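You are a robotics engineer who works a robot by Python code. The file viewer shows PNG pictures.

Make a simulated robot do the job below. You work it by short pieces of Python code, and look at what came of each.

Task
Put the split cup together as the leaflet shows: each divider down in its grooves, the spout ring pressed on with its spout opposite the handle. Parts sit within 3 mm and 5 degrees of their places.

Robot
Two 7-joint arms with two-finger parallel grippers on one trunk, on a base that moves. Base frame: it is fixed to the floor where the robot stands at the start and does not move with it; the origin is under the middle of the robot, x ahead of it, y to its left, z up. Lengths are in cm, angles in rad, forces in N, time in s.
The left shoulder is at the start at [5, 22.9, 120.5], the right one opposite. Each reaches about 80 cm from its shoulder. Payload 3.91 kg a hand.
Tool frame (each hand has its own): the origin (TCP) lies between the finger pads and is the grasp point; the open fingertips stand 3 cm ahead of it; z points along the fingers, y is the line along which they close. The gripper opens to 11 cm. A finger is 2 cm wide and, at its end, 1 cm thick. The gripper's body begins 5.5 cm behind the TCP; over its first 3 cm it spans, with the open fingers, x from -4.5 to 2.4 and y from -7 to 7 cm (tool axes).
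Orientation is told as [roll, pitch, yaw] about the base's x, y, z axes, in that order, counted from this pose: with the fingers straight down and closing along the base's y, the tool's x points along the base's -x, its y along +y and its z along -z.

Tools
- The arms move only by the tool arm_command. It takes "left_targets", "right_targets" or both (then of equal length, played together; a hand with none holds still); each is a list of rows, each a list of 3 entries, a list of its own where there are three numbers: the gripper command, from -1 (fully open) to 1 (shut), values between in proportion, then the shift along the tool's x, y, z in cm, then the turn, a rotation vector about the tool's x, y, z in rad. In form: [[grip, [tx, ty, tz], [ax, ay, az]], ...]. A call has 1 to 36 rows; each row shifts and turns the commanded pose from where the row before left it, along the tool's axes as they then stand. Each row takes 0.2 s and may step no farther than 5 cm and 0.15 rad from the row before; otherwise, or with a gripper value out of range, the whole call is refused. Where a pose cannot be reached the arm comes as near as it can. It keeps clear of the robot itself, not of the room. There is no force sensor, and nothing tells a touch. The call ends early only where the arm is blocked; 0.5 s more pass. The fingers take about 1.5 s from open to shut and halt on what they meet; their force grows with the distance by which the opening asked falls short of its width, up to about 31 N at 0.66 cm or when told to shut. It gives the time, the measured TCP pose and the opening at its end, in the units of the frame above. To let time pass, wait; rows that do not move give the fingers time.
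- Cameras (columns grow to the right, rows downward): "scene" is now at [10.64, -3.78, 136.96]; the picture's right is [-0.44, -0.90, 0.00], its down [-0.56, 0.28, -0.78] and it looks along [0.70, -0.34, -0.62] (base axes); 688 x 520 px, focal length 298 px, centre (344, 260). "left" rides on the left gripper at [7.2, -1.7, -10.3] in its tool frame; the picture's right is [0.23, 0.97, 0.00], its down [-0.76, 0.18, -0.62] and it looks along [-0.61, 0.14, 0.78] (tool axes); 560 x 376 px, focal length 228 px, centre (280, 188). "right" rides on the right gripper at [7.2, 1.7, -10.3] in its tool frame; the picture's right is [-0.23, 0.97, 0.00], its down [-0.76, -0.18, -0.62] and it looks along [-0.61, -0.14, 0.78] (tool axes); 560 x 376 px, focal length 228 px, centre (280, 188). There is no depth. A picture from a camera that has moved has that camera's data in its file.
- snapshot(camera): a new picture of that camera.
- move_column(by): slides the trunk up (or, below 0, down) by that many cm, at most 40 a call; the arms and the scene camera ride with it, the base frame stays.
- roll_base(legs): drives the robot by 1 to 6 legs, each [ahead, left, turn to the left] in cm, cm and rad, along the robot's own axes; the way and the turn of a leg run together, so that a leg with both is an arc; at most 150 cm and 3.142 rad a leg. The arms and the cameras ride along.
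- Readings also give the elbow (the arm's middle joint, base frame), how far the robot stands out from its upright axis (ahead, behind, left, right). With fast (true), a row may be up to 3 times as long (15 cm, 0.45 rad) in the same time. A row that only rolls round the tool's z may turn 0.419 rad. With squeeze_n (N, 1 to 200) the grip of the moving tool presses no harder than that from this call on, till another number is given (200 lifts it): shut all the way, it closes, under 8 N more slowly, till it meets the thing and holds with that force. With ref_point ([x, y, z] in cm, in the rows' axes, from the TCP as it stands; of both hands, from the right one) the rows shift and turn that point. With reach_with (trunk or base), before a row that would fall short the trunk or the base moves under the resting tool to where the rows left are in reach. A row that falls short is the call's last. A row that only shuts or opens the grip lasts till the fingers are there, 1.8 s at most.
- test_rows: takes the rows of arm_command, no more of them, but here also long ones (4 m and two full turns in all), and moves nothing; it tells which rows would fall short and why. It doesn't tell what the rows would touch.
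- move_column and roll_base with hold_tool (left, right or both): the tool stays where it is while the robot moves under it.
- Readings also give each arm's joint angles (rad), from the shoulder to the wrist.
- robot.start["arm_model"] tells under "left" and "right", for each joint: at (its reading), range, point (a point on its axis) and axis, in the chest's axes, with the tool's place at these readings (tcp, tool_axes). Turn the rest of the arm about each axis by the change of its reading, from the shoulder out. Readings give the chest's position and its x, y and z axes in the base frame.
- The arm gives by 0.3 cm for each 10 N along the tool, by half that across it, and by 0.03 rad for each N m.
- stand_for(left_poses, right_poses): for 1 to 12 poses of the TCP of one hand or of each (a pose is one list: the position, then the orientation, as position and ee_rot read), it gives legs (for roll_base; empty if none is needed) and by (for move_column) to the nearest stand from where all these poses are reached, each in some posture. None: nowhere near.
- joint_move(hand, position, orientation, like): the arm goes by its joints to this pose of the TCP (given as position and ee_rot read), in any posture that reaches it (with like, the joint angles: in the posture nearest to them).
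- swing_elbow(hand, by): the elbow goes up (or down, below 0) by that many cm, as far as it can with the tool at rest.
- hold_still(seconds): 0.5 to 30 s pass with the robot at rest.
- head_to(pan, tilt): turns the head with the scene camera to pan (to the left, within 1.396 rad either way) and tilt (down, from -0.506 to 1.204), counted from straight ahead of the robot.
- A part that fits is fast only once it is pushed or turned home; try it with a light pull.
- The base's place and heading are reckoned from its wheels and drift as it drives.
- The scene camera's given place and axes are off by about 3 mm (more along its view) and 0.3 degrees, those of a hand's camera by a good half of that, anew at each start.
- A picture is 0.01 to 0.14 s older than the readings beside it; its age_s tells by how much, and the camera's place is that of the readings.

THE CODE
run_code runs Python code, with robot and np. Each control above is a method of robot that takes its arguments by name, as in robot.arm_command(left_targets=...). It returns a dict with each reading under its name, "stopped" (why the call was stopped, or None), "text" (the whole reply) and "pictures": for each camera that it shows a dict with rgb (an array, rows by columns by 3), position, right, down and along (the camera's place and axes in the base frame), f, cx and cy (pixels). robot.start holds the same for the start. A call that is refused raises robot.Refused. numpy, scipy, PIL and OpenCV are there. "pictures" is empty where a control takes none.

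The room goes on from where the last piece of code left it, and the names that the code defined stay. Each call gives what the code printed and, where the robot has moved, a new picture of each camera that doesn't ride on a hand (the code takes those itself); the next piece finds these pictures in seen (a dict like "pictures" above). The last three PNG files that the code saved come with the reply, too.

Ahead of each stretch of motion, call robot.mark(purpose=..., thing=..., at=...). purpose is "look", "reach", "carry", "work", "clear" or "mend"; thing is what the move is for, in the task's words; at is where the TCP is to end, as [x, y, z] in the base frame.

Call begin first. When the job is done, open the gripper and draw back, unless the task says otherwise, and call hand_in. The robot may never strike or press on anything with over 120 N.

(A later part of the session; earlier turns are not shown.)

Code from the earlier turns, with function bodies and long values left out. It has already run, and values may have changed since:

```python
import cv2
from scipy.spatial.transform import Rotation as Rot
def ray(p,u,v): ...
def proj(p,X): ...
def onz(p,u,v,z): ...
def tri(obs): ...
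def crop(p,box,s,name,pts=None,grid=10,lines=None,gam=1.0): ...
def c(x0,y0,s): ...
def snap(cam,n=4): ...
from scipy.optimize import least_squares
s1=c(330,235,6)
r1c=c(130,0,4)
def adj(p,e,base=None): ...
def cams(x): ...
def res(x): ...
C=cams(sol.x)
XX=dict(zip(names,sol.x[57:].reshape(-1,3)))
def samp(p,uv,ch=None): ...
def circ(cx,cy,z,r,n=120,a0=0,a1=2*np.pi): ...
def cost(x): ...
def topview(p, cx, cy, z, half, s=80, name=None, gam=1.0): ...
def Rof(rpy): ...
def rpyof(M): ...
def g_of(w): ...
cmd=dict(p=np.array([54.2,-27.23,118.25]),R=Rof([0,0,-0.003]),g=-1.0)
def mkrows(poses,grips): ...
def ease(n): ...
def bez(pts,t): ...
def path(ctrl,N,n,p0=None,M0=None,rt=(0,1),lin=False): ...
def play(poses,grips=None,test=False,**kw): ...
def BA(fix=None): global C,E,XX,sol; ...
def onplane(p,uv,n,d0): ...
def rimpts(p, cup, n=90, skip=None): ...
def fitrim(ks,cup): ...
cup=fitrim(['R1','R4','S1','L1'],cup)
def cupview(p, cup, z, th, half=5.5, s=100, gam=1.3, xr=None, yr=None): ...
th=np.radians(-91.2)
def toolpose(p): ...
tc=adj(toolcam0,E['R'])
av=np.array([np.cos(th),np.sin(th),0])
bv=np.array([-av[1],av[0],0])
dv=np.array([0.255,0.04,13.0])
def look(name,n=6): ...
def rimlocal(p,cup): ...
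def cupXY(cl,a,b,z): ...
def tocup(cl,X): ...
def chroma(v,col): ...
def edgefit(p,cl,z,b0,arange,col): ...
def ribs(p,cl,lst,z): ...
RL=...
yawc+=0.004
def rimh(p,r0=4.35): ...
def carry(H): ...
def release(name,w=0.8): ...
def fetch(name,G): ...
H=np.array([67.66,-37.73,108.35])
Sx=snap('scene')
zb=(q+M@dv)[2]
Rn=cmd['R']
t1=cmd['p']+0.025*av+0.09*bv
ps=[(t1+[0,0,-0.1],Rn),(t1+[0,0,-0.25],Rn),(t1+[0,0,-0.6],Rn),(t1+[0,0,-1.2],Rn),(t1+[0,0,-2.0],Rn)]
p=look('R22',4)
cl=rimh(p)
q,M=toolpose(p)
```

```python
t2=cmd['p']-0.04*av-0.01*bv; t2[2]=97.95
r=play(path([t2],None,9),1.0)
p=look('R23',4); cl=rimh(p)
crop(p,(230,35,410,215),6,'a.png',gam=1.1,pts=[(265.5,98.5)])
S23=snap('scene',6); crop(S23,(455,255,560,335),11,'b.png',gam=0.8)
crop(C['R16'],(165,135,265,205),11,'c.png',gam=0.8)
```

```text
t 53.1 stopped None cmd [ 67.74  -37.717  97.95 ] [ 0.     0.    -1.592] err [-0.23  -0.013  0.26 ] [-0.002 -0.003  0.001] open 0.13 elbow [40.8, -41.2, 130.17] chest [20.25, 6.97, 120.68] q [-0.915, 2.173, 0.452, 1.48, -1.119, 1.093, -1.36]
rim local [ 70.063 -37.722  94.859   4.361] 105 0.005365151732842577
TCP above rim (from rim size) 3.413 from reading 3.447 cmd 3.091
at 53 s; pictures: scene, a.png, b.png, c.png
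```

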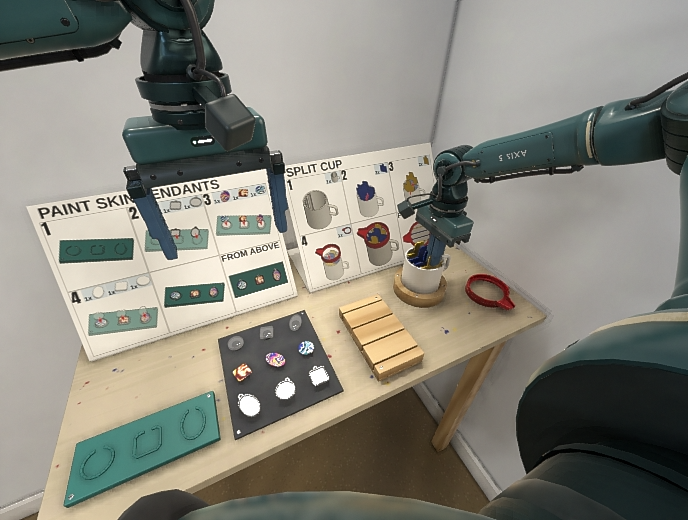

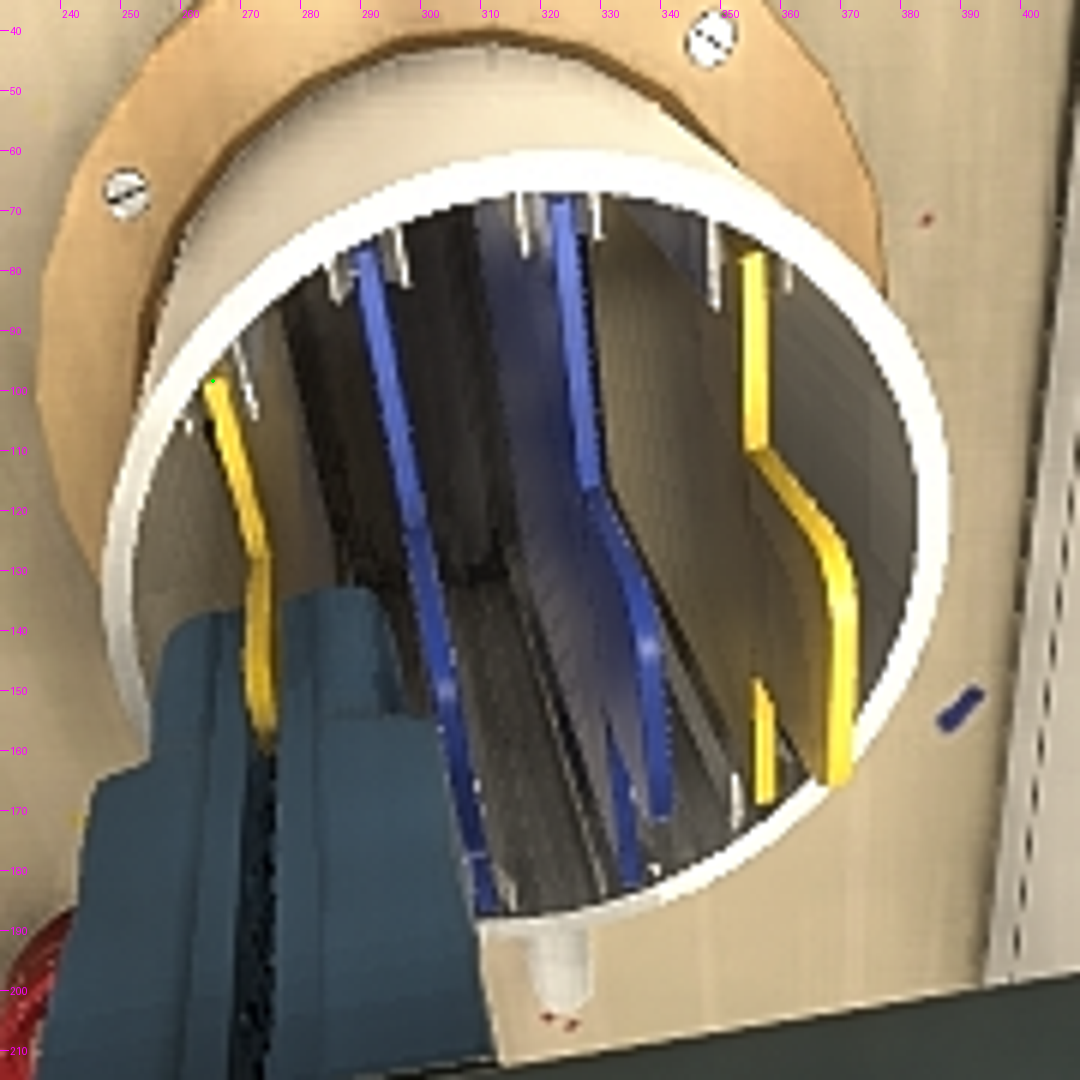

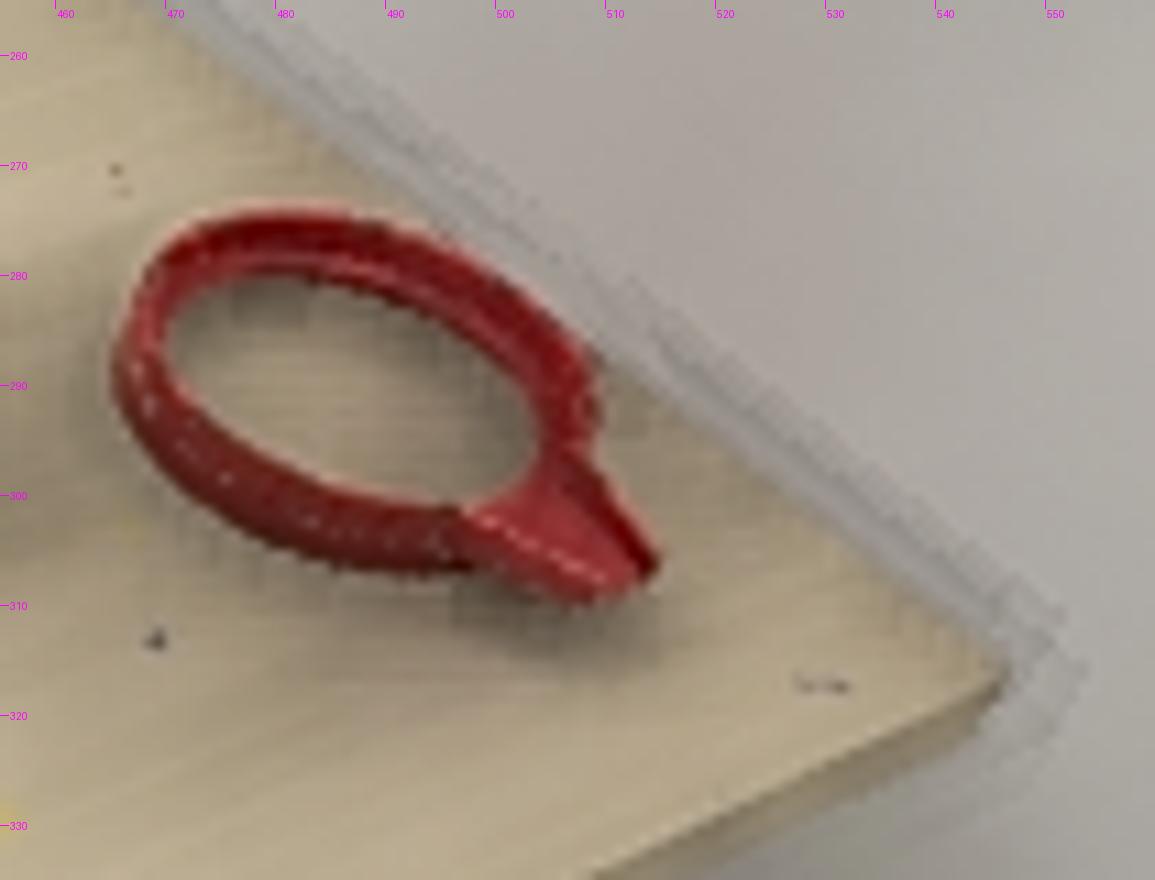

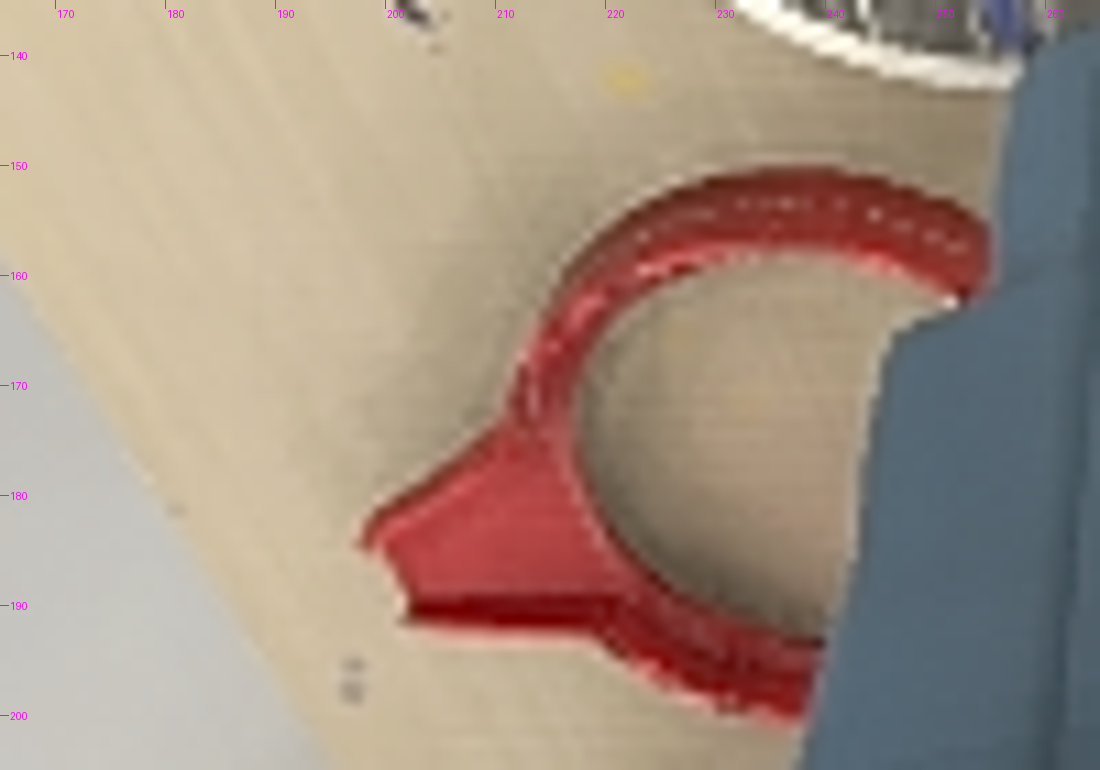

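```python
sa=c(440,60,3); ra=c(0,0,4)
print('sill-wall',tri([(C['S0'],*sa(286,616)),(C['R0'],*ra(415,549))]))
print('reveal',tri([(C['S0'],*sa(325,632)),(C['R0'],*ra(356,483))]))
print('sill tip',tri([(C['S0'],*sa(226,637)),(C['R0'],*ra(562,518))]))
s23=c(455,255,11)
print('table corner',onz(C['S1'],546.5,315.5,84.8),'edge',onz(C['S1'],470,257,84.8))
def redness(p): 
    v=p['f32'] if 'f32' in p else p['rgb'].astype(np.float32)
    return np.clip(((v[...,0]-v[...,1])/(v[...,0]+v[...,1]+20)-0.12)/0.2,0,1)
def ringmask(p,x,box,ss=4):
    cx,cy,z0,h1,h2,ro1,ro2,ri,ri2,ri0=x[:10]
    prof=[(ri0,0),(ro1,0),(ro1,h1),(ro2,h2),(ri2,h2),(ri,h1),(ri,h1-0.25),(ri0,h1-0.25),(ri0,0)]
    m=np.zeros(((box[3]-box[1])*ss,(box[2]-box[0])*ss),np.uint8)
    cs_=[np.round(((proj(p,circ(cx,cy,z0+h,r,49))-box[:2])*ss-.5)*16).astype(np.int32) for r,h in prof]
    for A,B in zip(cs_[:-1],cs_[1:]):
        for i in range(48): cv2.fillConvexPoly(m,np.array([A[i],A[i+1],B[i+1],B[i]]),255,cv2.LINE_8,4)
    return cv2.resize(m,(box[2]-box[0],box[3]-box[1]),interpolation=cv2.INTER_AREA)/255.
def boxof(p,X,rad):
    uv=proj(p,np.vstack([circ(X[0],X[1],X[2],rad),circ(X[0],X[1],X[2]+2.5,rad)])); H_,W_=p['rgb'].shape[:2]
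    return np.array([max(0,int(uv[:,0].min())),max(0,int(uv[:,1].min())),min(W_,int(uv[:,0].max())),min(H_,int(uv[:,1].max()))])
for k in ('S0','R0','L0'): C[k]['f32']=C[k]['rgb'].astype(np.float32)
data=[]
for k in ['S0','R0','L0','S1','R1','R16']:
    p=C[k]; b=boxof(p,[61.3,-51.7,84.8],6); red=redness(p)[b[1]:b[3],b[0]:b[2]]; v=p['f32'][b[1]:b[3],b[0]:b[2]]
    w=(cv2.dilate(((v[...,2]>v[...,0]+8)).astype(np.uint8),np.ones((5,5)))==0).astype(float)
    sp=np.array([[57.6,-49,86],[57.6,-54.6,86],[53,-54,87],[53,-49.7,87],[57.6,-49,87.3],[57.6,-54.6,87.3],[53,-54,86],[53,-49.7,86]]); hull=cv2.convexHull((proj(p,sp)-b[:2]).astype(np.int32)); cv2.fillConvexPoly(w,hull,0)
    data.append((k,b,red,w))
def rres(y):
    x=np.r_[y[0],y[1],84.8,y[2:]]
    return np.concatenate([((cv2.GaussianBlur(ringmask(C[k],x,b),(0,0),0.6)-red)*w).ravel() for k,b,red,w in data]+[(y[2:]-y0[2:])*1.0])
y0=np.array([61.3,-51.7,1.0,2.0,4.8,4.9,4.2,4.7,4.55])
def gn(f,y,steps,it=8):
    y=y.copy()
    for _ in range(it):
        r0=f(y); J=np.stack([(f(y+steps[i]*np.eye(len(y))[i])-f(y-steps[i]*np.eye(len(y))[i]))/(2*steps[i]) for i in range(len(y))],1)
        y-=np.linalg.solve(J.T@J+1e-2*np.eye(len(y)),J.T@r0)
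    return y,(f(y)**2).sum()
y,cst=gn(rres,y0,[0.06]*9); print(y,cst)
r16=c(165,135,11); 
print('tip a',tri([(C['R16'],*r16(362,545)),(C['R1'],*r1c(90,403)),(C['S1'],*s1(1078,440))]))
print('tip b',tri([(C['R16'],*r16(405,622)),(C['R1'],*r1c(48,408)),(C['S1'],*s1(1109,427))]))
```

```text
sill-wall (array([ 35.794, -61.578,  97.179]), [array([-0.8, -0.1]), array([-1.1, -0.4])])
reveal (array([ 32.893, -60.961,  98.156]), [array([-1.1, -0. ]), array([-1.5, -0.6])])
sill tip (array([ 35.71 , -55.071,  97.786]), [array([-1.1, -0.2]), array([-1.4, -0.8])])
table corner [ 50.258 -58.956  84.8  ] edge [ 74.175 -59.258  84.8  ]
[ 61.711 -52.122   0.924   2.013   4.771   4.824   3.964   4.552   4.698] 98.32010605265646
tip a (array([ 54.516, -50.839,  86.888]), [array([-0.2, -0.3]), array([-0.8, -0.1]), array([-0.5, -0. ])])
tip b (array([ 54.387, -52.618,  86.834]), [array([0. , 0.2]), array([0.6, 0.2]), array([0.2, 0.1])])
at 53 s; pictures: none, as the robot has not moved
```

```python
def handpts(w):
    pts=[]
    for s in (-1,1):
        for x in (-1,1):
            for z in (3,0,-3): pts+=[(x,s*w/2,z),(x,s*(w/2+1.45),z)]
    for x in np.linspace(-4.5,2.4,4):
        for y in np.linspace(-7,7,8):
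            for z in (-5.5,-11): pts.append((x,y,z))
    for x in (5,10):
        for y in (-1,4.5): pts.append((x,y,-8.5))
    return np.array(pts)
def clearance(ps,ws,extra=None):
    out=[]
    for (q,M),w in zip(ps,ws):
        Q=handpts(w) if extra is None else np.vstack([handpts(w),extra])
        X=q+Q@M.T
        dr=np.hypot(X[:,0]-70,X[:,1]+37.9)-4.6; dz=X[:,2]-97.6
        dc=np.where((dr>0)&(dz>0),np.hypot(dr,dz),np.maximum(dr,dz)).min()
        dh=np.linalg.norm(np.maximum(np.abs(X-[69.9,-44,89])-[0.5,1.9,4.2],0),axis=1).min()
        out.append((dc,dh,X[:,1].min()+61.3))
    return np.round(out,1)
yawr=np.radians(-2.9)
b0=np.array([cmd['p'][0],cmd['p'][1],102.5]); Hr=np.array([61.7,-52.1,95.0])
psr=path([b0+[-2,-1,3],[62,-45,104],Hr+[0,0,6],Hr],Rof([0,0,yawr]),16,p0=b0,rt=(0,0.82),lin=True)
wsr=np.clip(np.linspace(1.3,15,16),0,11)
print(np.c_[np.array([q for q,_ in psr]),clearance(psr,wsr)])
print(robot.test_rows(right_targets=mkrows([(b0,cmd['R'])]+psr+[(np.array([61.7,-52.1,88.0]),Rof([0,0,yawr]))],[1.0]*18))['text'])
```

```text
[[ 67.204 -38.086 103.147   2.5     7.7    18.1  ]
 [ 66.616 -38.676 103.6     3.      8.     16.7  ]
 [ 66.    -39.459 103.874   3.3     8.1    15.3  ]
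 [ 65.379 -40.405 103.982   3.4     8.1    13.8  ]
 [ 64.774 -41.484 103.937   3.3     8.     12.3  ]
 [ 64.2   -42.664 103.747   3.1     7.8    10.7  ]
 [ 63.672 -43.912 103.422   2.8     7.5     9.2  ]
 [ 63.2   -45.193 102.969   2.4     7.1     7.8  ]
 [ 62.792 -46.471 102.392   1.9     6.8     6.5  ]
 [ 62.451 -47.711 101.696   1.9     6.5     5.4  ]
 [ 62.18  -48.873 100.882   2.3     6.4     4.4  ]
 [ 61.976 -49.919  99.951   3.3     6.4     3.7  ]
 [ 61.836 -50.807  98.901   4.4     6.7     3.2  ]
 [ 61.751 -51.495  97.729   5.      6.5     2.6  ]
 [ 61.71  -51.941  96.431   5.4     6.3     2.1  ]
 [ 61.7   -52.1    95.      4.6     6.3     2.   ]]
right hand would fall short: row 14, 15, 16, 17, 18 (row 14: joint 1, 7 at its end (1 is at the shoulder); short by 1.4 cm and 0.122 rad; another posture of the arm reaches the last pose; with reach_with the robot looks for a place from which the rows are in reach)
at 53 s; pictures: scene
```

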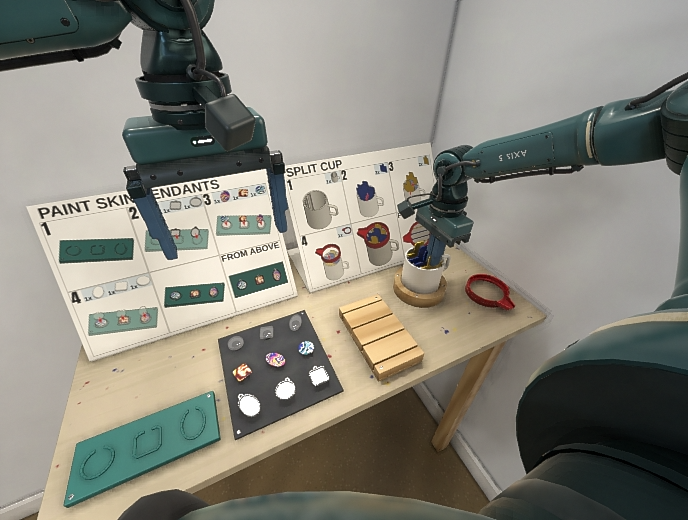

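```python
yawr=np.radians(-182.9)
psr=path([b0+[-2,-1,3],[62,-45,104],Hr+[0,0,6],Hr],Rof([0,0,yawr]),16,p0=b0,rt=(0,0.82),lin=True)
print(np.c_[np.array([q for q,_ in psr]),clearance(psr,wsr)])
Rr=Rof([0,0,yawr]); Rf=Rof([0,0,np.radians(-271.2)])
seq=[(b0,cmd['R'])]+psr+[(np.array([61.7,-52.1,z]),Rr) for z in (92,90,88.0,95,102)]+path([[66,-42,106],[70.2,-37.9,103]],Rf,8,p0=np.array([61.7,-52.1,102]),M0=Rr)+[(np.array([70.2,-37.9,96.]),Rf)]
print(len(seq),robot.test_rows(right_targets=mkrows(seq,[1.0]*len(seq)))['text'])
# own arm model, to see where the elbow can be
am=robot.start['arm_model']['right']
def fk(qs,chest):
    T=np.eye(4); pts=[]
    for i in range(7):
        pts.append((T@np.r_[am['point'][i],1])[:3]+chest)
        Ri=Rot.from_rotvec(np.array(am['axis'][i])/np.linalg.norm(am['axis'][i])*(qs[i]-am['at'][i])).as_matrix(); Ti=np.eye(4); Ti[:3,:3]=Ri; Ti[:3,3]=np.array(am['point'][i])-Ri@am['point'][i]; T=T@Ti
    return (T@np.r_[am['tcp'],1])[:3]+chest, T[:3,:3]@np.array(am['tool_axes']).T, pts
ch=np.array([20.3,6.92,120.45]); qn=np.array(r['right_joint angles']); print(fk(qn,ch)[0],fk(qn,ch)[2][3])
lo,hi=np.array(am['range']).T
def ik(pq,M,q0,ch):
    def f(x):
        a,B,_=fk(x,ch); return np.r_[(a-pq)*10,Rot.from_matrix(B@M.T).as_rotvec()*100,(x-q0)*0.5]
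    s=least_squares(f,np.clip(q0,lo+1e-3,hi-1e-3),bounds=(lo,hi)); return s.x
qq=qn
for pq,M in seq:
    qq=ik(pq,M,qq,ch); print(pq,qq,fk(qq,ch)[2][3].round(1))
```

```text
[[ 67.204 -38.086 103.147   2.5     7.5    17.8  ]
 [ 66.616 -38.676 103.6     3.      7.6    16.4  ]
 [ 66.    -39.459 103.874   3.3     7.8    15.   ]
 [ 65.379 -40.405 103.982   3.4     7.8    13.6  ]
 [ 64.774 -41.484 103.937   3.4     7.8    12.1  ]
 [ 64.2   -42.664 103.747   3.8     7.7    10.6  ]
 [ 63.672 -43.912 103.422   4.6     7.5     9.1  ]
 [ 63.2   -45.193 102.969   4.8     7.8     7.8  ]
 [ 62.792 -46.471 102.392   5.      8.3     6.6  ]
 [ 62.451 -47.711 101.696   4.9     9.3     5.5  ]
 [ 62.18  -48.873 100.882   4.7     8.7     4.6  ]
 [ 61.976 -49.919  99.951   4.5     7.9     4.   ]
 [ 61.836 -50.807  98.901   4.6     6.9     3.4  ]
 [ 61.751 -51.495  97.729   5.      6.5     2.7  ]
 [ 61.71  -51.941  96.431   5.4     6.3     2.2  ]
 [ 61.7   -52.1    95.      5.4     6.3     2.1  ]]
31 every row is in reach
[ 67.751 -37.599  98.142] [ 40.885 -41.031 130.172]
[ 67.74  -37.717 102.5  ] [-0.81   2.165  0.454  1.483 -1.103  1.197 -1.364] [ 39.6 -41.2 131.6]
[ 67.204 -38.086 103.147] [-0.77   2.155  0.427  1.498 -1.101  1.208 -1.248] [ 39.  -41.4 132. ]
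[ 66.616 -38.676 103.6  ] [-0.731  2.14   0.398  1.509 -1.102  1.217 -1.138] [ 38.3 -41.7 132.2]
[ 66.    -39.459 103.874] [-0.695  2.124  0.367  1.516 -1.104  1.224 -1.033] [ 37.5 -42.  132.2]
[ 65.379 -40.405 103.982] [-0.661  2.105  0.334  1.518 -1.108  1.229 -0.932] [ 36.8 -42.3 132.2]
[ 64.774 -41.484 103.937] [-0.631  2.087  0.301  1.515 -1.112  1.231 -0.836] [ 36.2 -42.7 132.1]
[ 64.2   -42.664 103.747] [-0.606  2.068  0.267  1.507 -1.116  1.232 -0.744] [ 35.6 -43.  131.9]
[ 63.672 -43.912 103.422] [-0.586  2.051  0.235  1.492 -1.118  1.229 -0.656] [ 35.1 -43.3 131.6]
[ 63.2   -45.193 102.969] [-0.575  2.036  0.206  1.473 -1.118  1.224 -0.57 ] [ 34.7 -43.5 131.4]
[ 62.792 -46.471 102.392] [-0.572  2.023  0.181  1.448 -1.114  1.214 -0.486] [ 34.5 -43.7 131. ]
[ 62.451 -47.711 101.696] [-0.58   2.013  0.16   1.42  -1.107  1.201 -0.403] [ 34.4 -43.9 130.7]
[ 62.18  -48.873 100.882] [-0.598  2.006  0.146  1.389 -1.095  1.183 -0.32 ] [ 34.4 -44.  130.4]
[ 61.976 -49.919  99.951] [-0.626  2.003  0.137  1.357 -1.079  1.162 -0.236] [ 34.7 -44.  130. ]
[ 61.836 -50.807  98.901] [-0.664  2.003  0.133  1.326 -1.058  1.136 -0.149] [ 35.  -44.  129.6]
[ 61.751 -51.495  97.729] [-0.713  1.998  0.147  1.297 -1.046  1.114 -0.16 ] [ 35.4 -44.1 129.1]
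[ 61.71  -51.941  96.431] [-0.768  1.995  0.165  1.273 -1.034  1.087 -0.18 ] [ 35.8 -44.1 128.5]
[ 61.7 -52.1  95. ] [-0.826  1.997  0.184  1.257 -1.021  1.054 -0.192] [ 36.3 -44.1 127.9]
[ 61.7 -52.1  92. ] [-0.951  2.008  0.225  1.229 -0.987  0.983 -0.211] [ 37.4 -43.9 126.7]
[ 61.7 -52.1  90. ] [-1.039  2.019  0.256  1.203 -0.959  0.938 -0.227] [ 38.2 -43.7 125.8]
[ 61.7 -52.1  88. ] [-1.131  2.033  0.29   1.173 -0.927  0.895 -0.248] [ 39.1 -43.5 124.8]
[ 61.7 -52.1  95. ] [-0.823  2.004  0.172  1.257 -1.009  1.048 -0.196] [ 36.4 -44.  128.1]
[ 61.7 -52.1 102. ] [-0.586  2.017  0.098  1.282 -1.031  1.209 -0.183] [ 34.5 -43.9 130.7]
[ 62.422 -50.446 102.623] [-0.58   2.056  0.091  1.318 -1.006  1.196 -0.015] [ 35.  -43.3 131.6]
[ 63.443 -48.244 103.336] [-0.584  2.115  0.086  1.357 -0.964  1.175  0.213] [ 35.9 -42.4 132.9]
[ 64.661 -45.834 103.929] [-0.603  2.187  0.085  1.387 -0.907  1.145  0.472] [ 37.2 -41.2 134.2]
[ 65.975 -43.5   104.25 ] [-0.634  2.265  0.085  1.402 -0.839  1.111  0.736] [ 38.7 -39.7 135.4]
[ 67.284 -41.452 104.238] [-0.672  2.341  0.083  1.402 -0.768  1.077  0.987] [ 40.4 -38.1 136.2]
[ 68.49  -39.813 103.93 ] [-0.713  2.407  0.08   1.391 -0.7    1.046  1.207] [ 41.9 -36.6 136.6]
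[ 69.494 -38.631 103.455] [-0.751  2.46   0.075  1.374 -0.641  1.021  1.384] [ 43.3 -35.4 136.8]
[ 70.2 -37.9 103. ] [-0.78   2.496  0.07   1.357 -0.6    1.005  1.506] [ 44.2 -34.5 136.7]
[ 70.2 -37.9  96. ] [-0.948  2.484  0.097  1.342 -0.606  0.864  1.508] [ 46.5 -34.8 133.2]
at 53 s; pictures: scene
```

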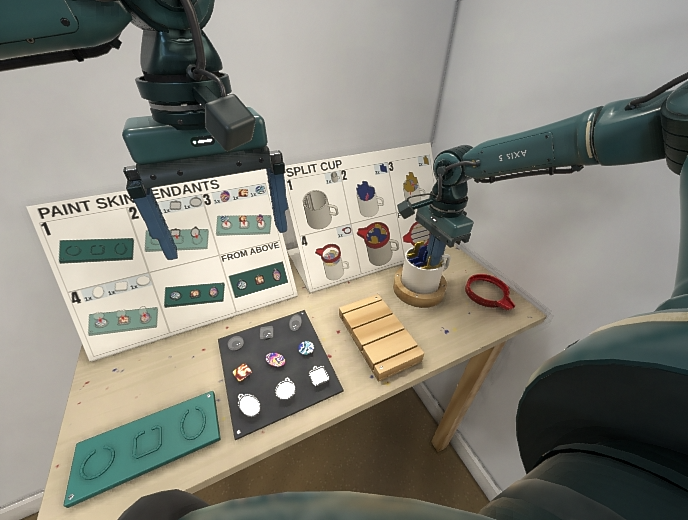

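```python
r=release("second yellow divider")
p=look('R24',4); crop(p,(230,20,390,180),6,'a.png',gam=1.1)
robot.mark(purpose="reach",thing="spout ring",at=[61.7,-52.1,88.1])
r=play(psr,[g_of(w) for w in wsr])
p=look('R25',6); crop(p,(190,25,370,205),6,'b.png',gam=0.9)
S25=snap('scene',4); crop(S25,(400,150,580,340),6,'c.png',gam=0.9)
```

```text
t 54.8 stopped None cmd [ 67.74  -37.717 102.5  ] [ 0.     0.    -1.592] err [-0.11   0.027  0.07 ] [-0.    -0.003  0.001] open 0.87 elbow [39.81, -41.1, 131.88] chest [20.32, 6.93, 120.52] q [-0.805, 2.168, 0.447, 1.489, -1.101, 1.19, -1.365]
t 58.5 stopped None cmd [ 61.7 -52.1  95. ] [0.    0.    3.091] err [-0.27  0.01  0.04] [ 0.001  0.003 -0.002] open 10.97 elbow [35.79, -43.83, 128.0] chest [20.28, 6.85, 120.59] q [-0.834, 1.993, 0.195, 1.257, -1.026, 1.058, -0.19]
at 58 s; pictures: scene, a.png, b.png, c.png
```

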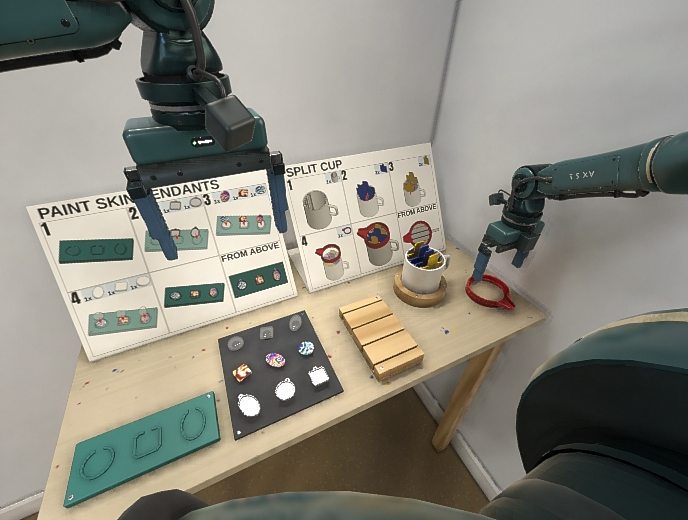

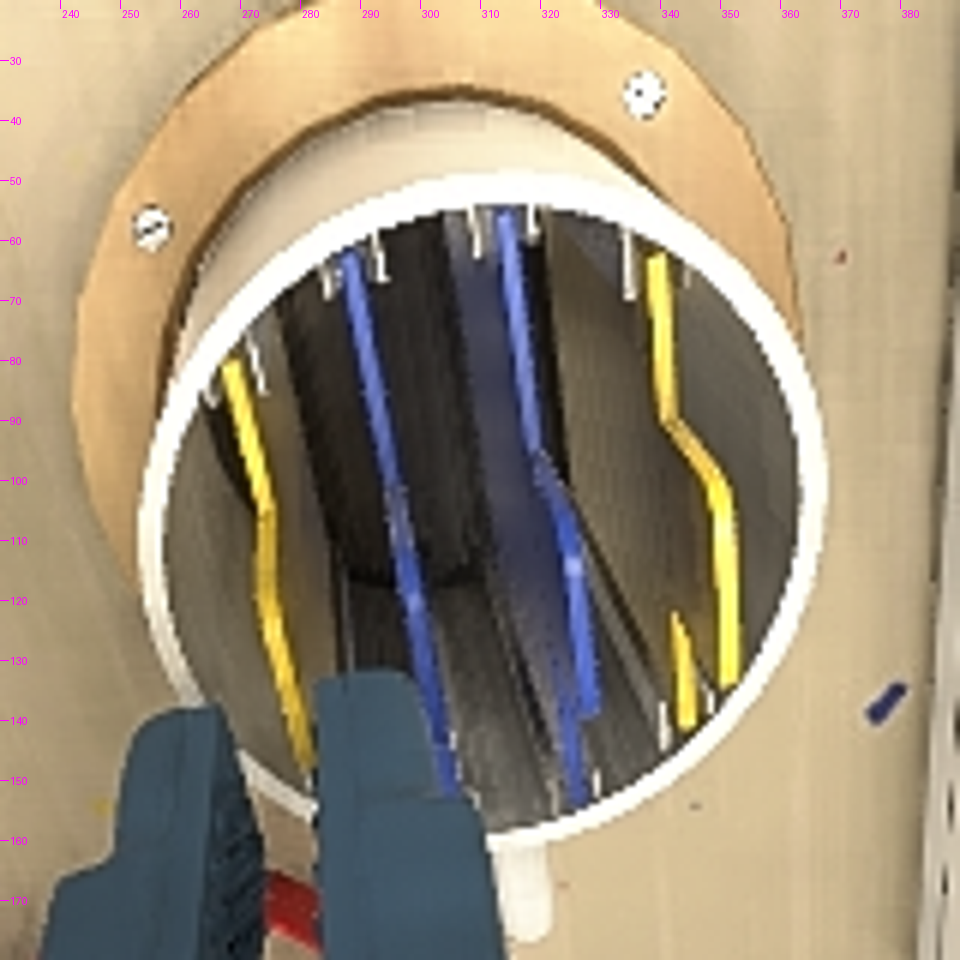

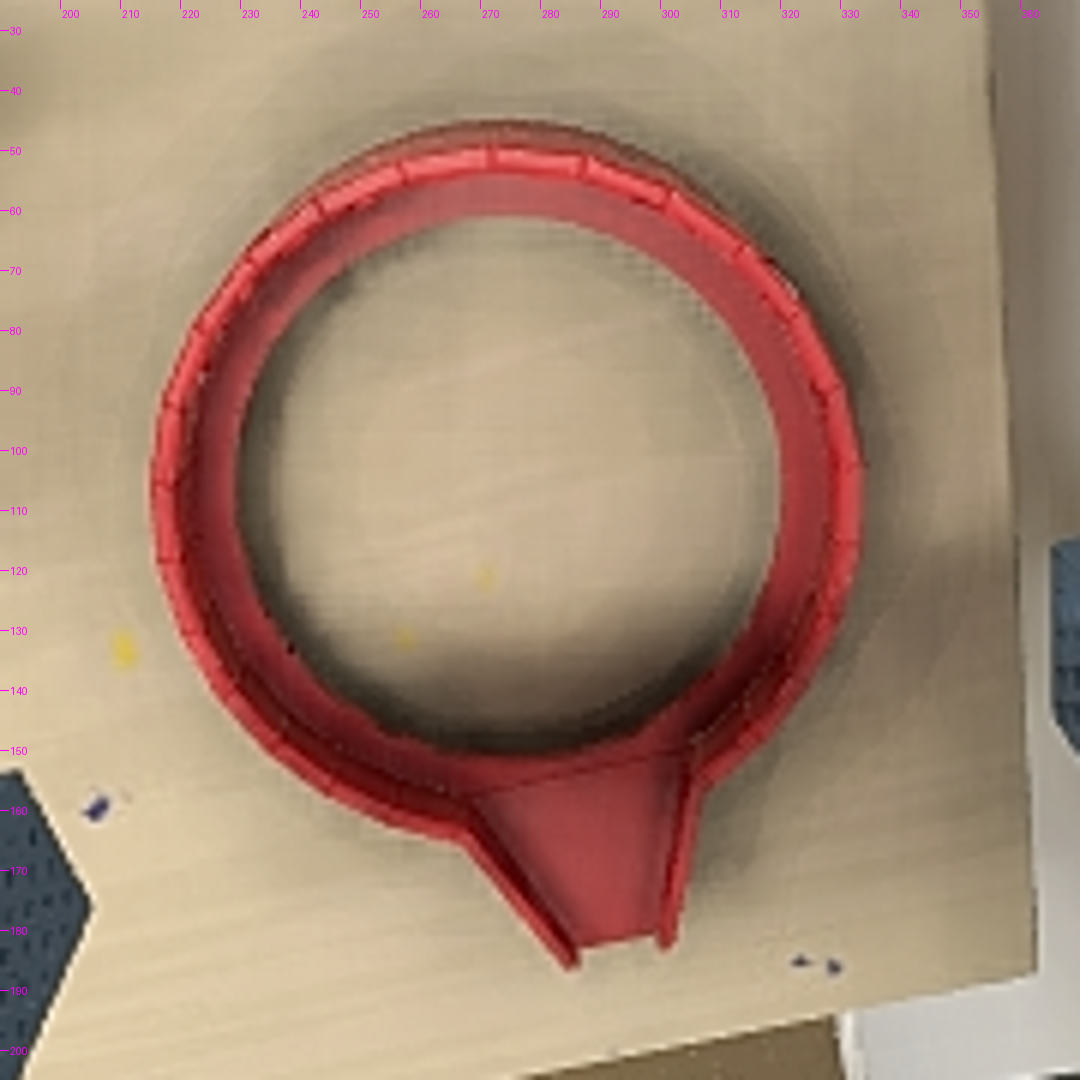

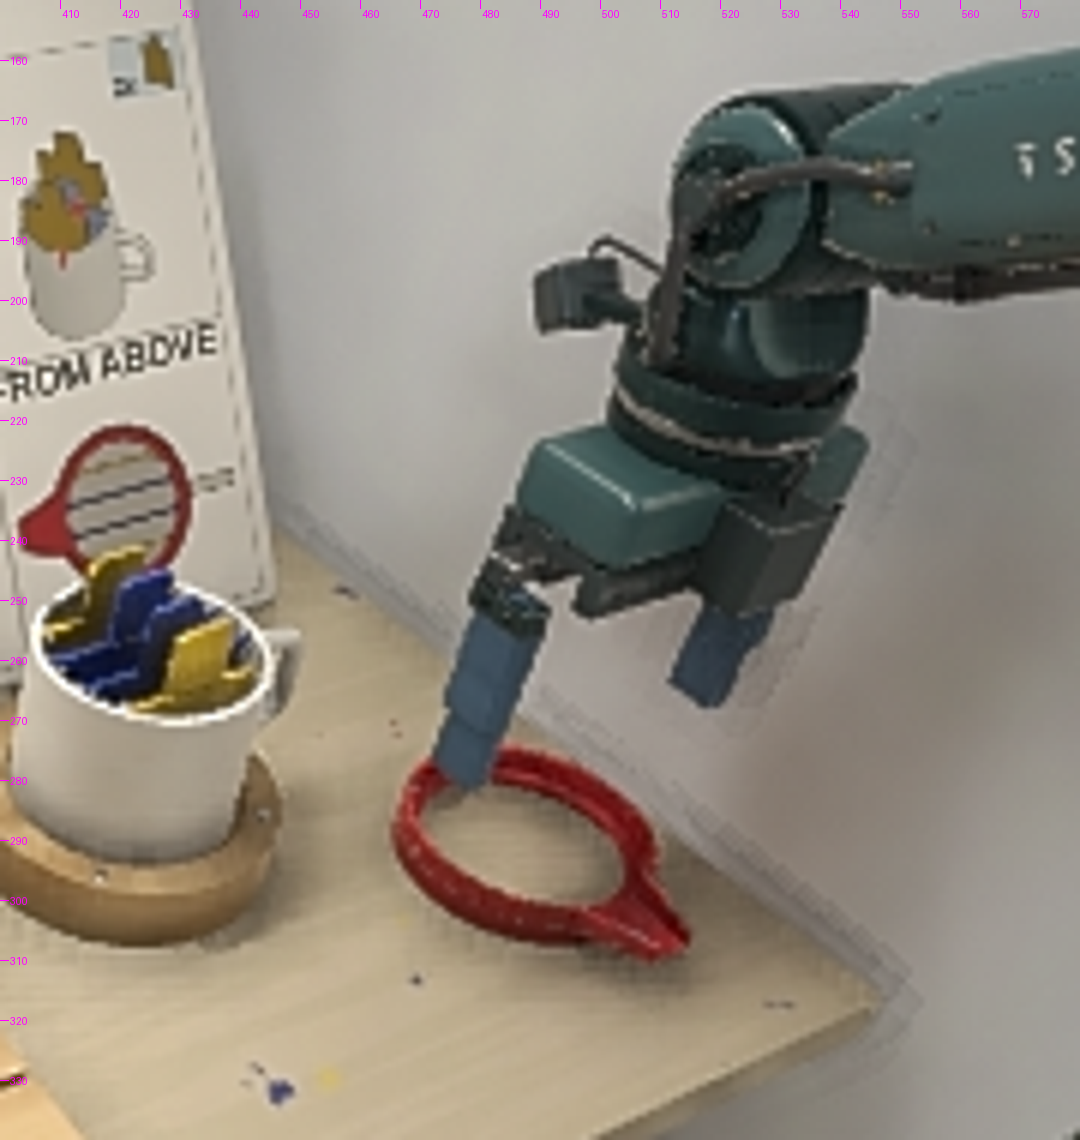

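```python
p=C['R25']; q,M=toolpose(p); print(q,rpyof(M))
def redv(v): return (v[...,0]-v[...,1])/(v[...,0]+v[...,1]+20)
def ringedge(p,x,inner,angs):
    uvs=[]
    for a in angs:
        rr=x[3]+np.arange(-0.45,0.45,0.01); X=np.stack([x[0]+rr*np.cos(a),x[1]+rr*np.sin(a),x[2]+0*rr],1); uv=proj(p,X); V=samp(p,uv); v=V[:,0]-V[:,1]
        if (V[:,2]>V[:,0]).any(): continue
        if inner: v=v[::-1]; uv=uv[::-1]
        lo_=np.median(v[-15:]); hi_=np.median(v[15:30])
        if hi_-lo_<30: continue
        k=np.where((v[:-1]>=(hi_+lo_)/2)&(v[1:]<(hi_+lo_)/2))[0]
        if len(k): uvs.append((uv[k[-1]]+uv[k[-1]+1])/2)
    return np.array(uvs)
def fitc(p,x,inner,angs):
    x=np.array(x,float)
    for it in range(3):
        pts=np.array([onz(p,*uv,x[2])[:2] for uv in ringedge(p,x,inner,angs)])
        s=least_squares(lambda y:np.hypot(pts[:,0]-y[0],pts[:,1]-y[1])-y[2],[x[0],x[1],x[3]],loss='soft_l1',f_scale=0.02); x[0],x[1],x[3]=s.x
    print('circle',x,len(pts),np.median(np.abs(s.fun))); return x
A=np.radians
for z in (85.6,85.8,86.0): xi=fitc(p,[61.7,-52.1,z,3.95],True,A(np.arange(-100,100,3)))
for z in (86.6,86.8,87.0): xo=fitc(p,[61.7,-52.1,z,4.85],False,A(np.r_[np.arange(55,150,3),np.arange(-150,-55,3)]))
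r25=c(190,25,6)
ta=onz(p,*r25(573,968),86.85); tb=onz(p,*r25(667,949),86.85); ba=onz(p,*r25(460,843),86.8); bb_=onz(p,*r25(704,793),86.8)
print(ta,tb,ba,bb_)
for m in ((ta+tb)/2,(ba+bb_)/2): print(np.degrees(np.arctan2(m[1]-xo[1],m[0]-xo[0])))
print(np.degrees(np.arctan2(*(ba-bb_)[1::-1])))
print('spotsmall',onz(p,*r25(97,809),84.83),XX['spotsmall'])
print('table edge',onz(p,*r25(1036,968),84.8),onz(p,*r25(990,60),84.8))
```

```text
[ 61.463 -52.146  94.977] [-0.001 -0.002  3.087]
circle [ 61.608 -51.848  85.6     3.931] 67 0.006112835453993881
circle [ 61.68  -51.873  85.8     3.889] 67 0.00584505930294732
circle [ 61.749 -51.898  86.      3.85 ] 67 0.00576323281006097
circle [ 61.555 -51.815  86.6     4.893] 64 0.007145639466198173
circle [ 61.63  -51.841  86.8     4.841] 64 0.0077014376492510195
circle [ 61.706 -51.867  87.      4.788] 64 0.006832869643303763
[ 54.359 -50.802  86.85 ] [ 54.312 -52.438  86.85 ] [ 57.286 -49.729  86.8  ] [ 57.11  -53.665  86.8  ]
178.07852665471302
177.83040336786505
87.44228287435946
spotsmall [ 58.503 -43.406  84.83 ] [ 58.503 -43.66   84.862]
table edge [ 50.318 -58.881  84.8  ] [ 65.23  -59.168  84.8  ]
at 58 s; pictures: none, as the robot has not moved
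```

```python
yawr=np.radians(-182.0); Rr=Rof([0,0,yawr])
G=np.array([61.89,-51.81,88.15])
ps=path([G+[0,0,4],G+[0,0,2.5],G],Rr,7,rt=(0,0.5)); ps+=[ps[-1]]
r=play(ps,[-1.0]*7+[1.0])
p=look('R26',6); crop(p,(170,50,390,235),5,'a.png',gam=0.9)
S26=snap('scene',4); crop(S26,(440,200,560,330),8,'b.png',gam=0.9)
```

```text
t 61.2 stopped None cmd [ 61.89 -51.81  88.15] [0.    0.    3.107] err [-0.16 -0.02 -0.06] [ 0.001 -0.    -0.004] open 9.55 elbow [38.99, -43.4, 124.82] chest [20.28, 6.86, 120.59] q [-1.127, 2.037, 0.291, 1.187, -0.937, 0.894, -0.244]
at 61 s; pictures: scene, a.png, b.png
```

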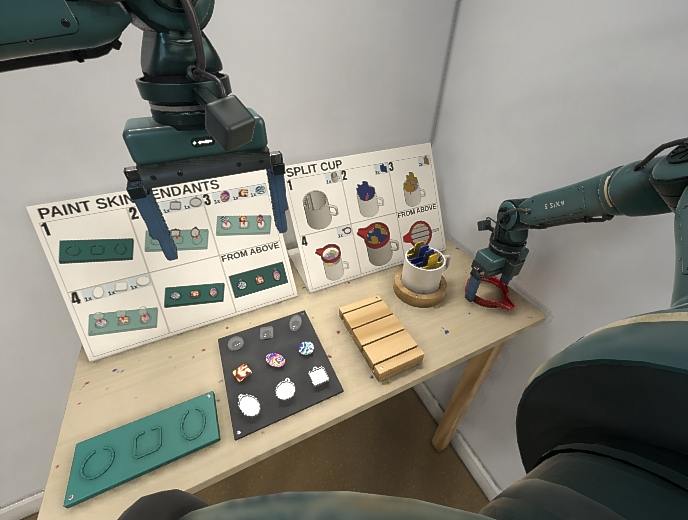

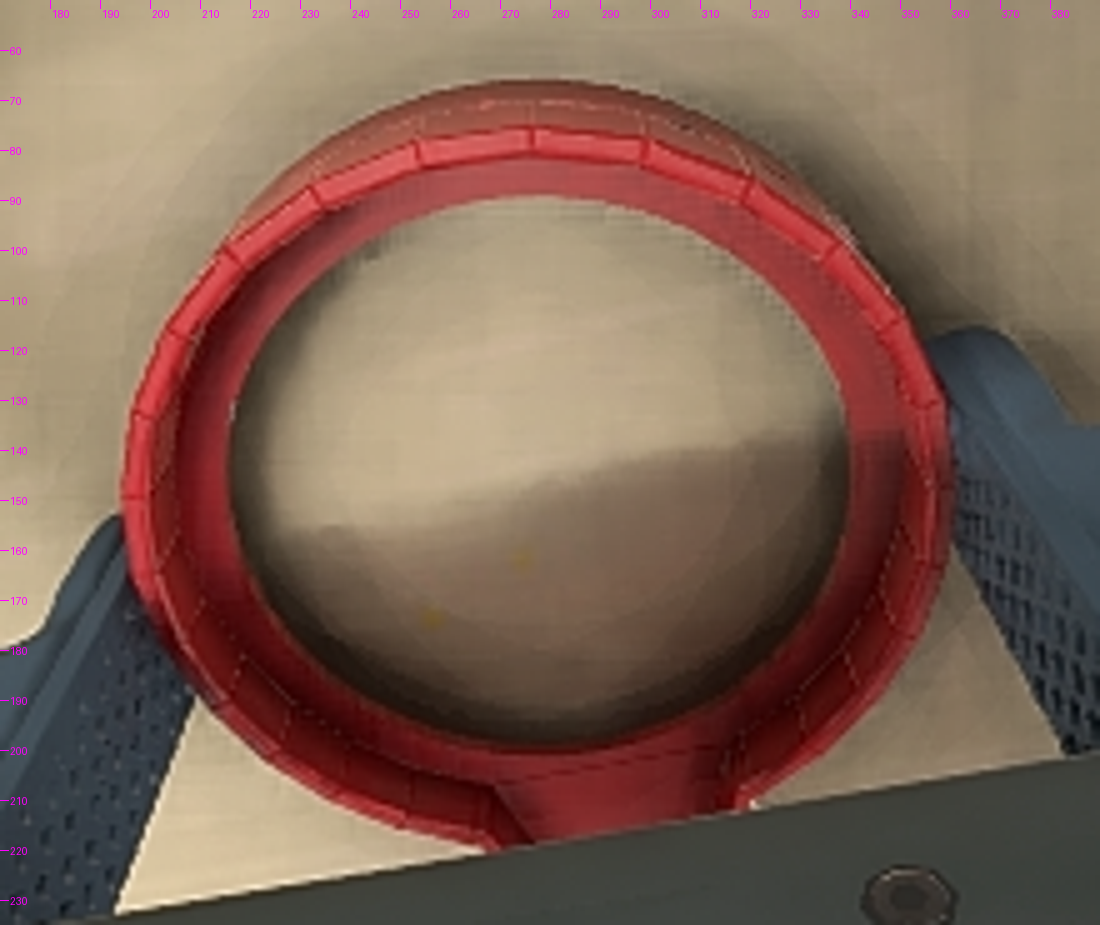

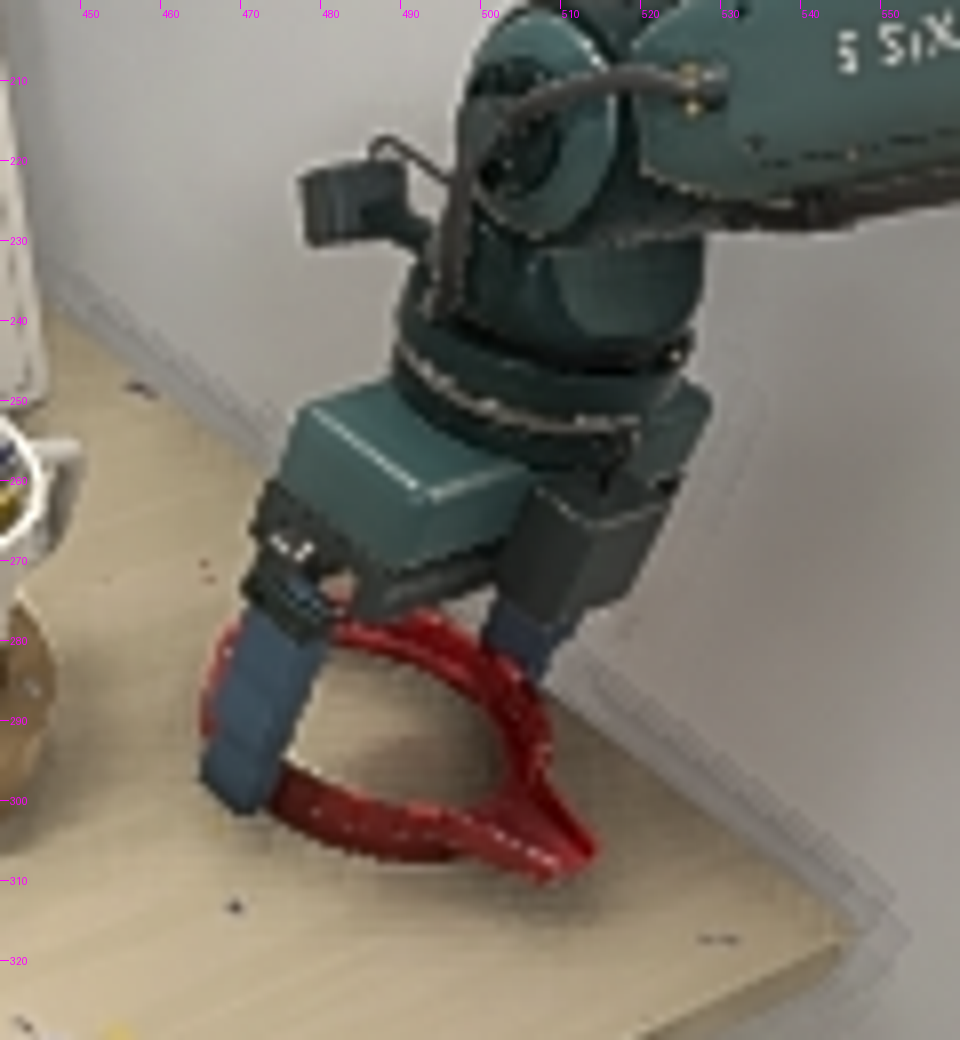

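```python
p=C['R26']; q,M=toolpose(p); print(q,rpyof(M))
for z in (85.6,85.8,86.0):
    xi=fitc(p,[61.7,-51.85,z,3.9],True,A(np.arange(-100,100,3))); print('  tool',M.T@(xi[:3]-q))
for z in (86.6,86.8,87.0):
    xo=fitc(p,[61.7,-51.85,z,4.85],False,A(np.r_[np.arange(45,75,2),np.arange(110,150,2),np.arange(-150,-110,2),np.arange(-75,-55,2)])); print('  tool',M.T@(xo[:3]-q))
r26=c(170,50,5)
print('joints',[onplane(tc,r26(*uv),[0,0,1],1.35) for uv in ((419,152),(533,139),(646,152),(318,197),(748,190))])
print('skirt bottom',[onplane(tc,r26(*uv),[0,0,1],3.35) for uv in ((520,78),(400,104),(660,104))])
Rf=Rof([0,0,np.radians(-271.2)])
Hc=np.array([70.25,-37.86,102.4]); G=cmd['p'].copy()
p1=path([G+[0,0.15,3]],None,2,lin=True)
p2=path([G+[0,1,12],[62.5,-48,106],[68,-40,104.5],Hc+[0,0,1.3],Hc],Rf,16,p0=p1[-1][0],rt=(0.2,0.97),lin=True)
ringpts=np.vstack([circ(0,0,3.35,4.85,24),[[-7.3,0,2.3]]])
print(np.c_[np.array([q_ for q_,_ in p1+p2]),clearance(p1+p2,[9.7]*18,ringpts)])
play(p1+p2,1.0,test=True)
```

```text
[ 61.707 -51.787  88.178] [0.001 0.001 3.102]
circle [ 61.592 -51.746  85.6     3.957] 67 0.0049822236897263394
  tool [-0.121 -0.039  2.578]
circle [ 61.703 -51.777  85.8     3.895] 67 0.005133531180640638
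  tool [-0.008 -0.011  2.378]
circle [ 61.817 -51.809  86.      3.832] 67 0.0061951646664648585
  tool [0.107 0.016 2.178]
circle [ 61.494 -51.711  86.6     4.957] 59 0.008098451440496035
  tool [-0.218 -0.069  1.578]
circle [ 61.617 -51.746  86.8     4.873] 59 0.007736296103860063
  tool [-0.094 -0.038  1.378]
circle [ 61.741 -51.782  87.      4.789] 59 0.006594939848689307
  tool [ 0.032 -0.007  1.178]
joints [array([ 4.701, -0.072,  1.35 ]), array([4.569, 1.   , 1.35 ]), array([4.219, 2.011, 1.35 ]), array([ 4.534, -1.139,  1.35 ]), array([3.663, 2.907, 1.35 ])]
skirt bottom [array([4.739, 0.88 , 3.35 ]), array([ 4.787, -0.441,  3.35 ]), array([4.155, 2.291, 3.35 ])]
[[ 61.89  -51.735  89.65    4.2     4.7     2.5  ]
 [ 61.89  -51.66   91.15    4.2     4.7     2.6  ]
 [ 61.923 -51.311  93.83    4.2     4.4     2.9  ]
 [ 62.054 -50.776  96.215   4.8     4.      3.4  ]
 [ 62.315 -50.043  98.274   4.1     3.8     4.2  ]
 [ 62.718 -49.118  99.993   2.9     4.3     4.9  ]
 [ 63.264 -48.026 101.375   1.6     5.1     5.9  ]
 [ 63.937 -46.803 102.432   1.8     5.9     6.5  ]
 [ 64.712 -45.494 103.19    2.2     6.6     7.   ]
 [ 65.558 -44.152 103.681   2.7     7.1     7.6  ]
 [ 66.435 -42.831 103.942   3.      7.4     8.3  ]
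 [ 67.302 -41.586 104.012   3.1     7.5     9.1  ]
 [ 68.119 -40.467 103.932   3.      7.4    10.   ]
 [ 68.845 -39.519 103.74    2.8     7.2    10.8  ]
 [ 69.445 -38.773 103.47    2.5     6.9    11.6  ]
 [ 69.889 -38.25  103.147   2.2     6.6    12.4  ]
 [ 70.16  -37.952 102.789   1.8     6.2    13.2  ]
 [ 70.25  -37.86  102.4     1.5     5.9    13.4  ]]
max step 2.7029481376018643 0.12636637116712193
every row is in reach
at 61 s; pictures: scene
```

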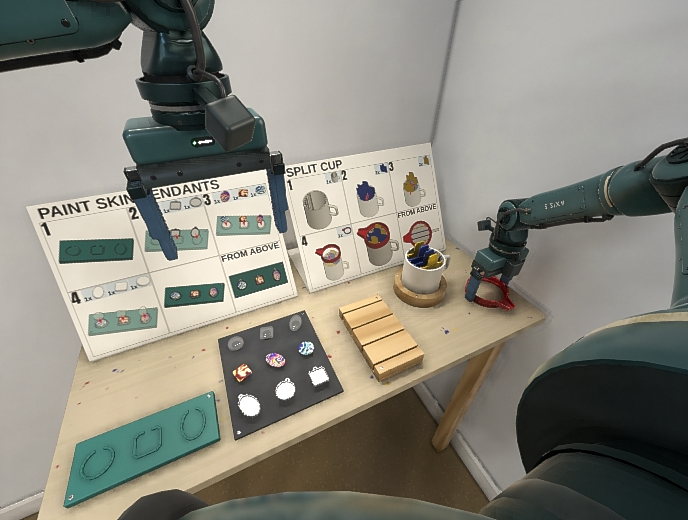

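```python
Rf=Rof([0,0,np.radians(-271.8)])
p2=path([G+[0,1,12],[62.5,-48,106],[68,-40,104.5],Hc+[0,0,1.3],Hc],Rf,16,p0=p1[-1][0],rt=(0.2,0.97),lin=True)
robot.mark(purpose="carry",thing="spout ring",at=[70.25,-37.86,97.3])
r=play(p1+p2,1.0)
p=look('R27',6); crop(p,(170,30,390,235),5,'a.png',gam=1.0)
S27=snap('scene',4); crop(S27,(380,190,480,310),9,'b.png',gam=0.9)
```

```text
t 65.3 stopped None cmd [ 70.25 -37.86 102.4 ] [0.    0.    1.539] err [-0.28 -0.03  0.07] [ 0.002 -0.001 -0.003] open 9.55 elbow [42.99, -37.21, 134.7] chest [20.25, 6.83, 120.49] q [-0.813, 2.381, 0.232, 1.365, -0.798, 1.065, 1.625]
at 65 s; pictures: scene, a.png, b.png
```

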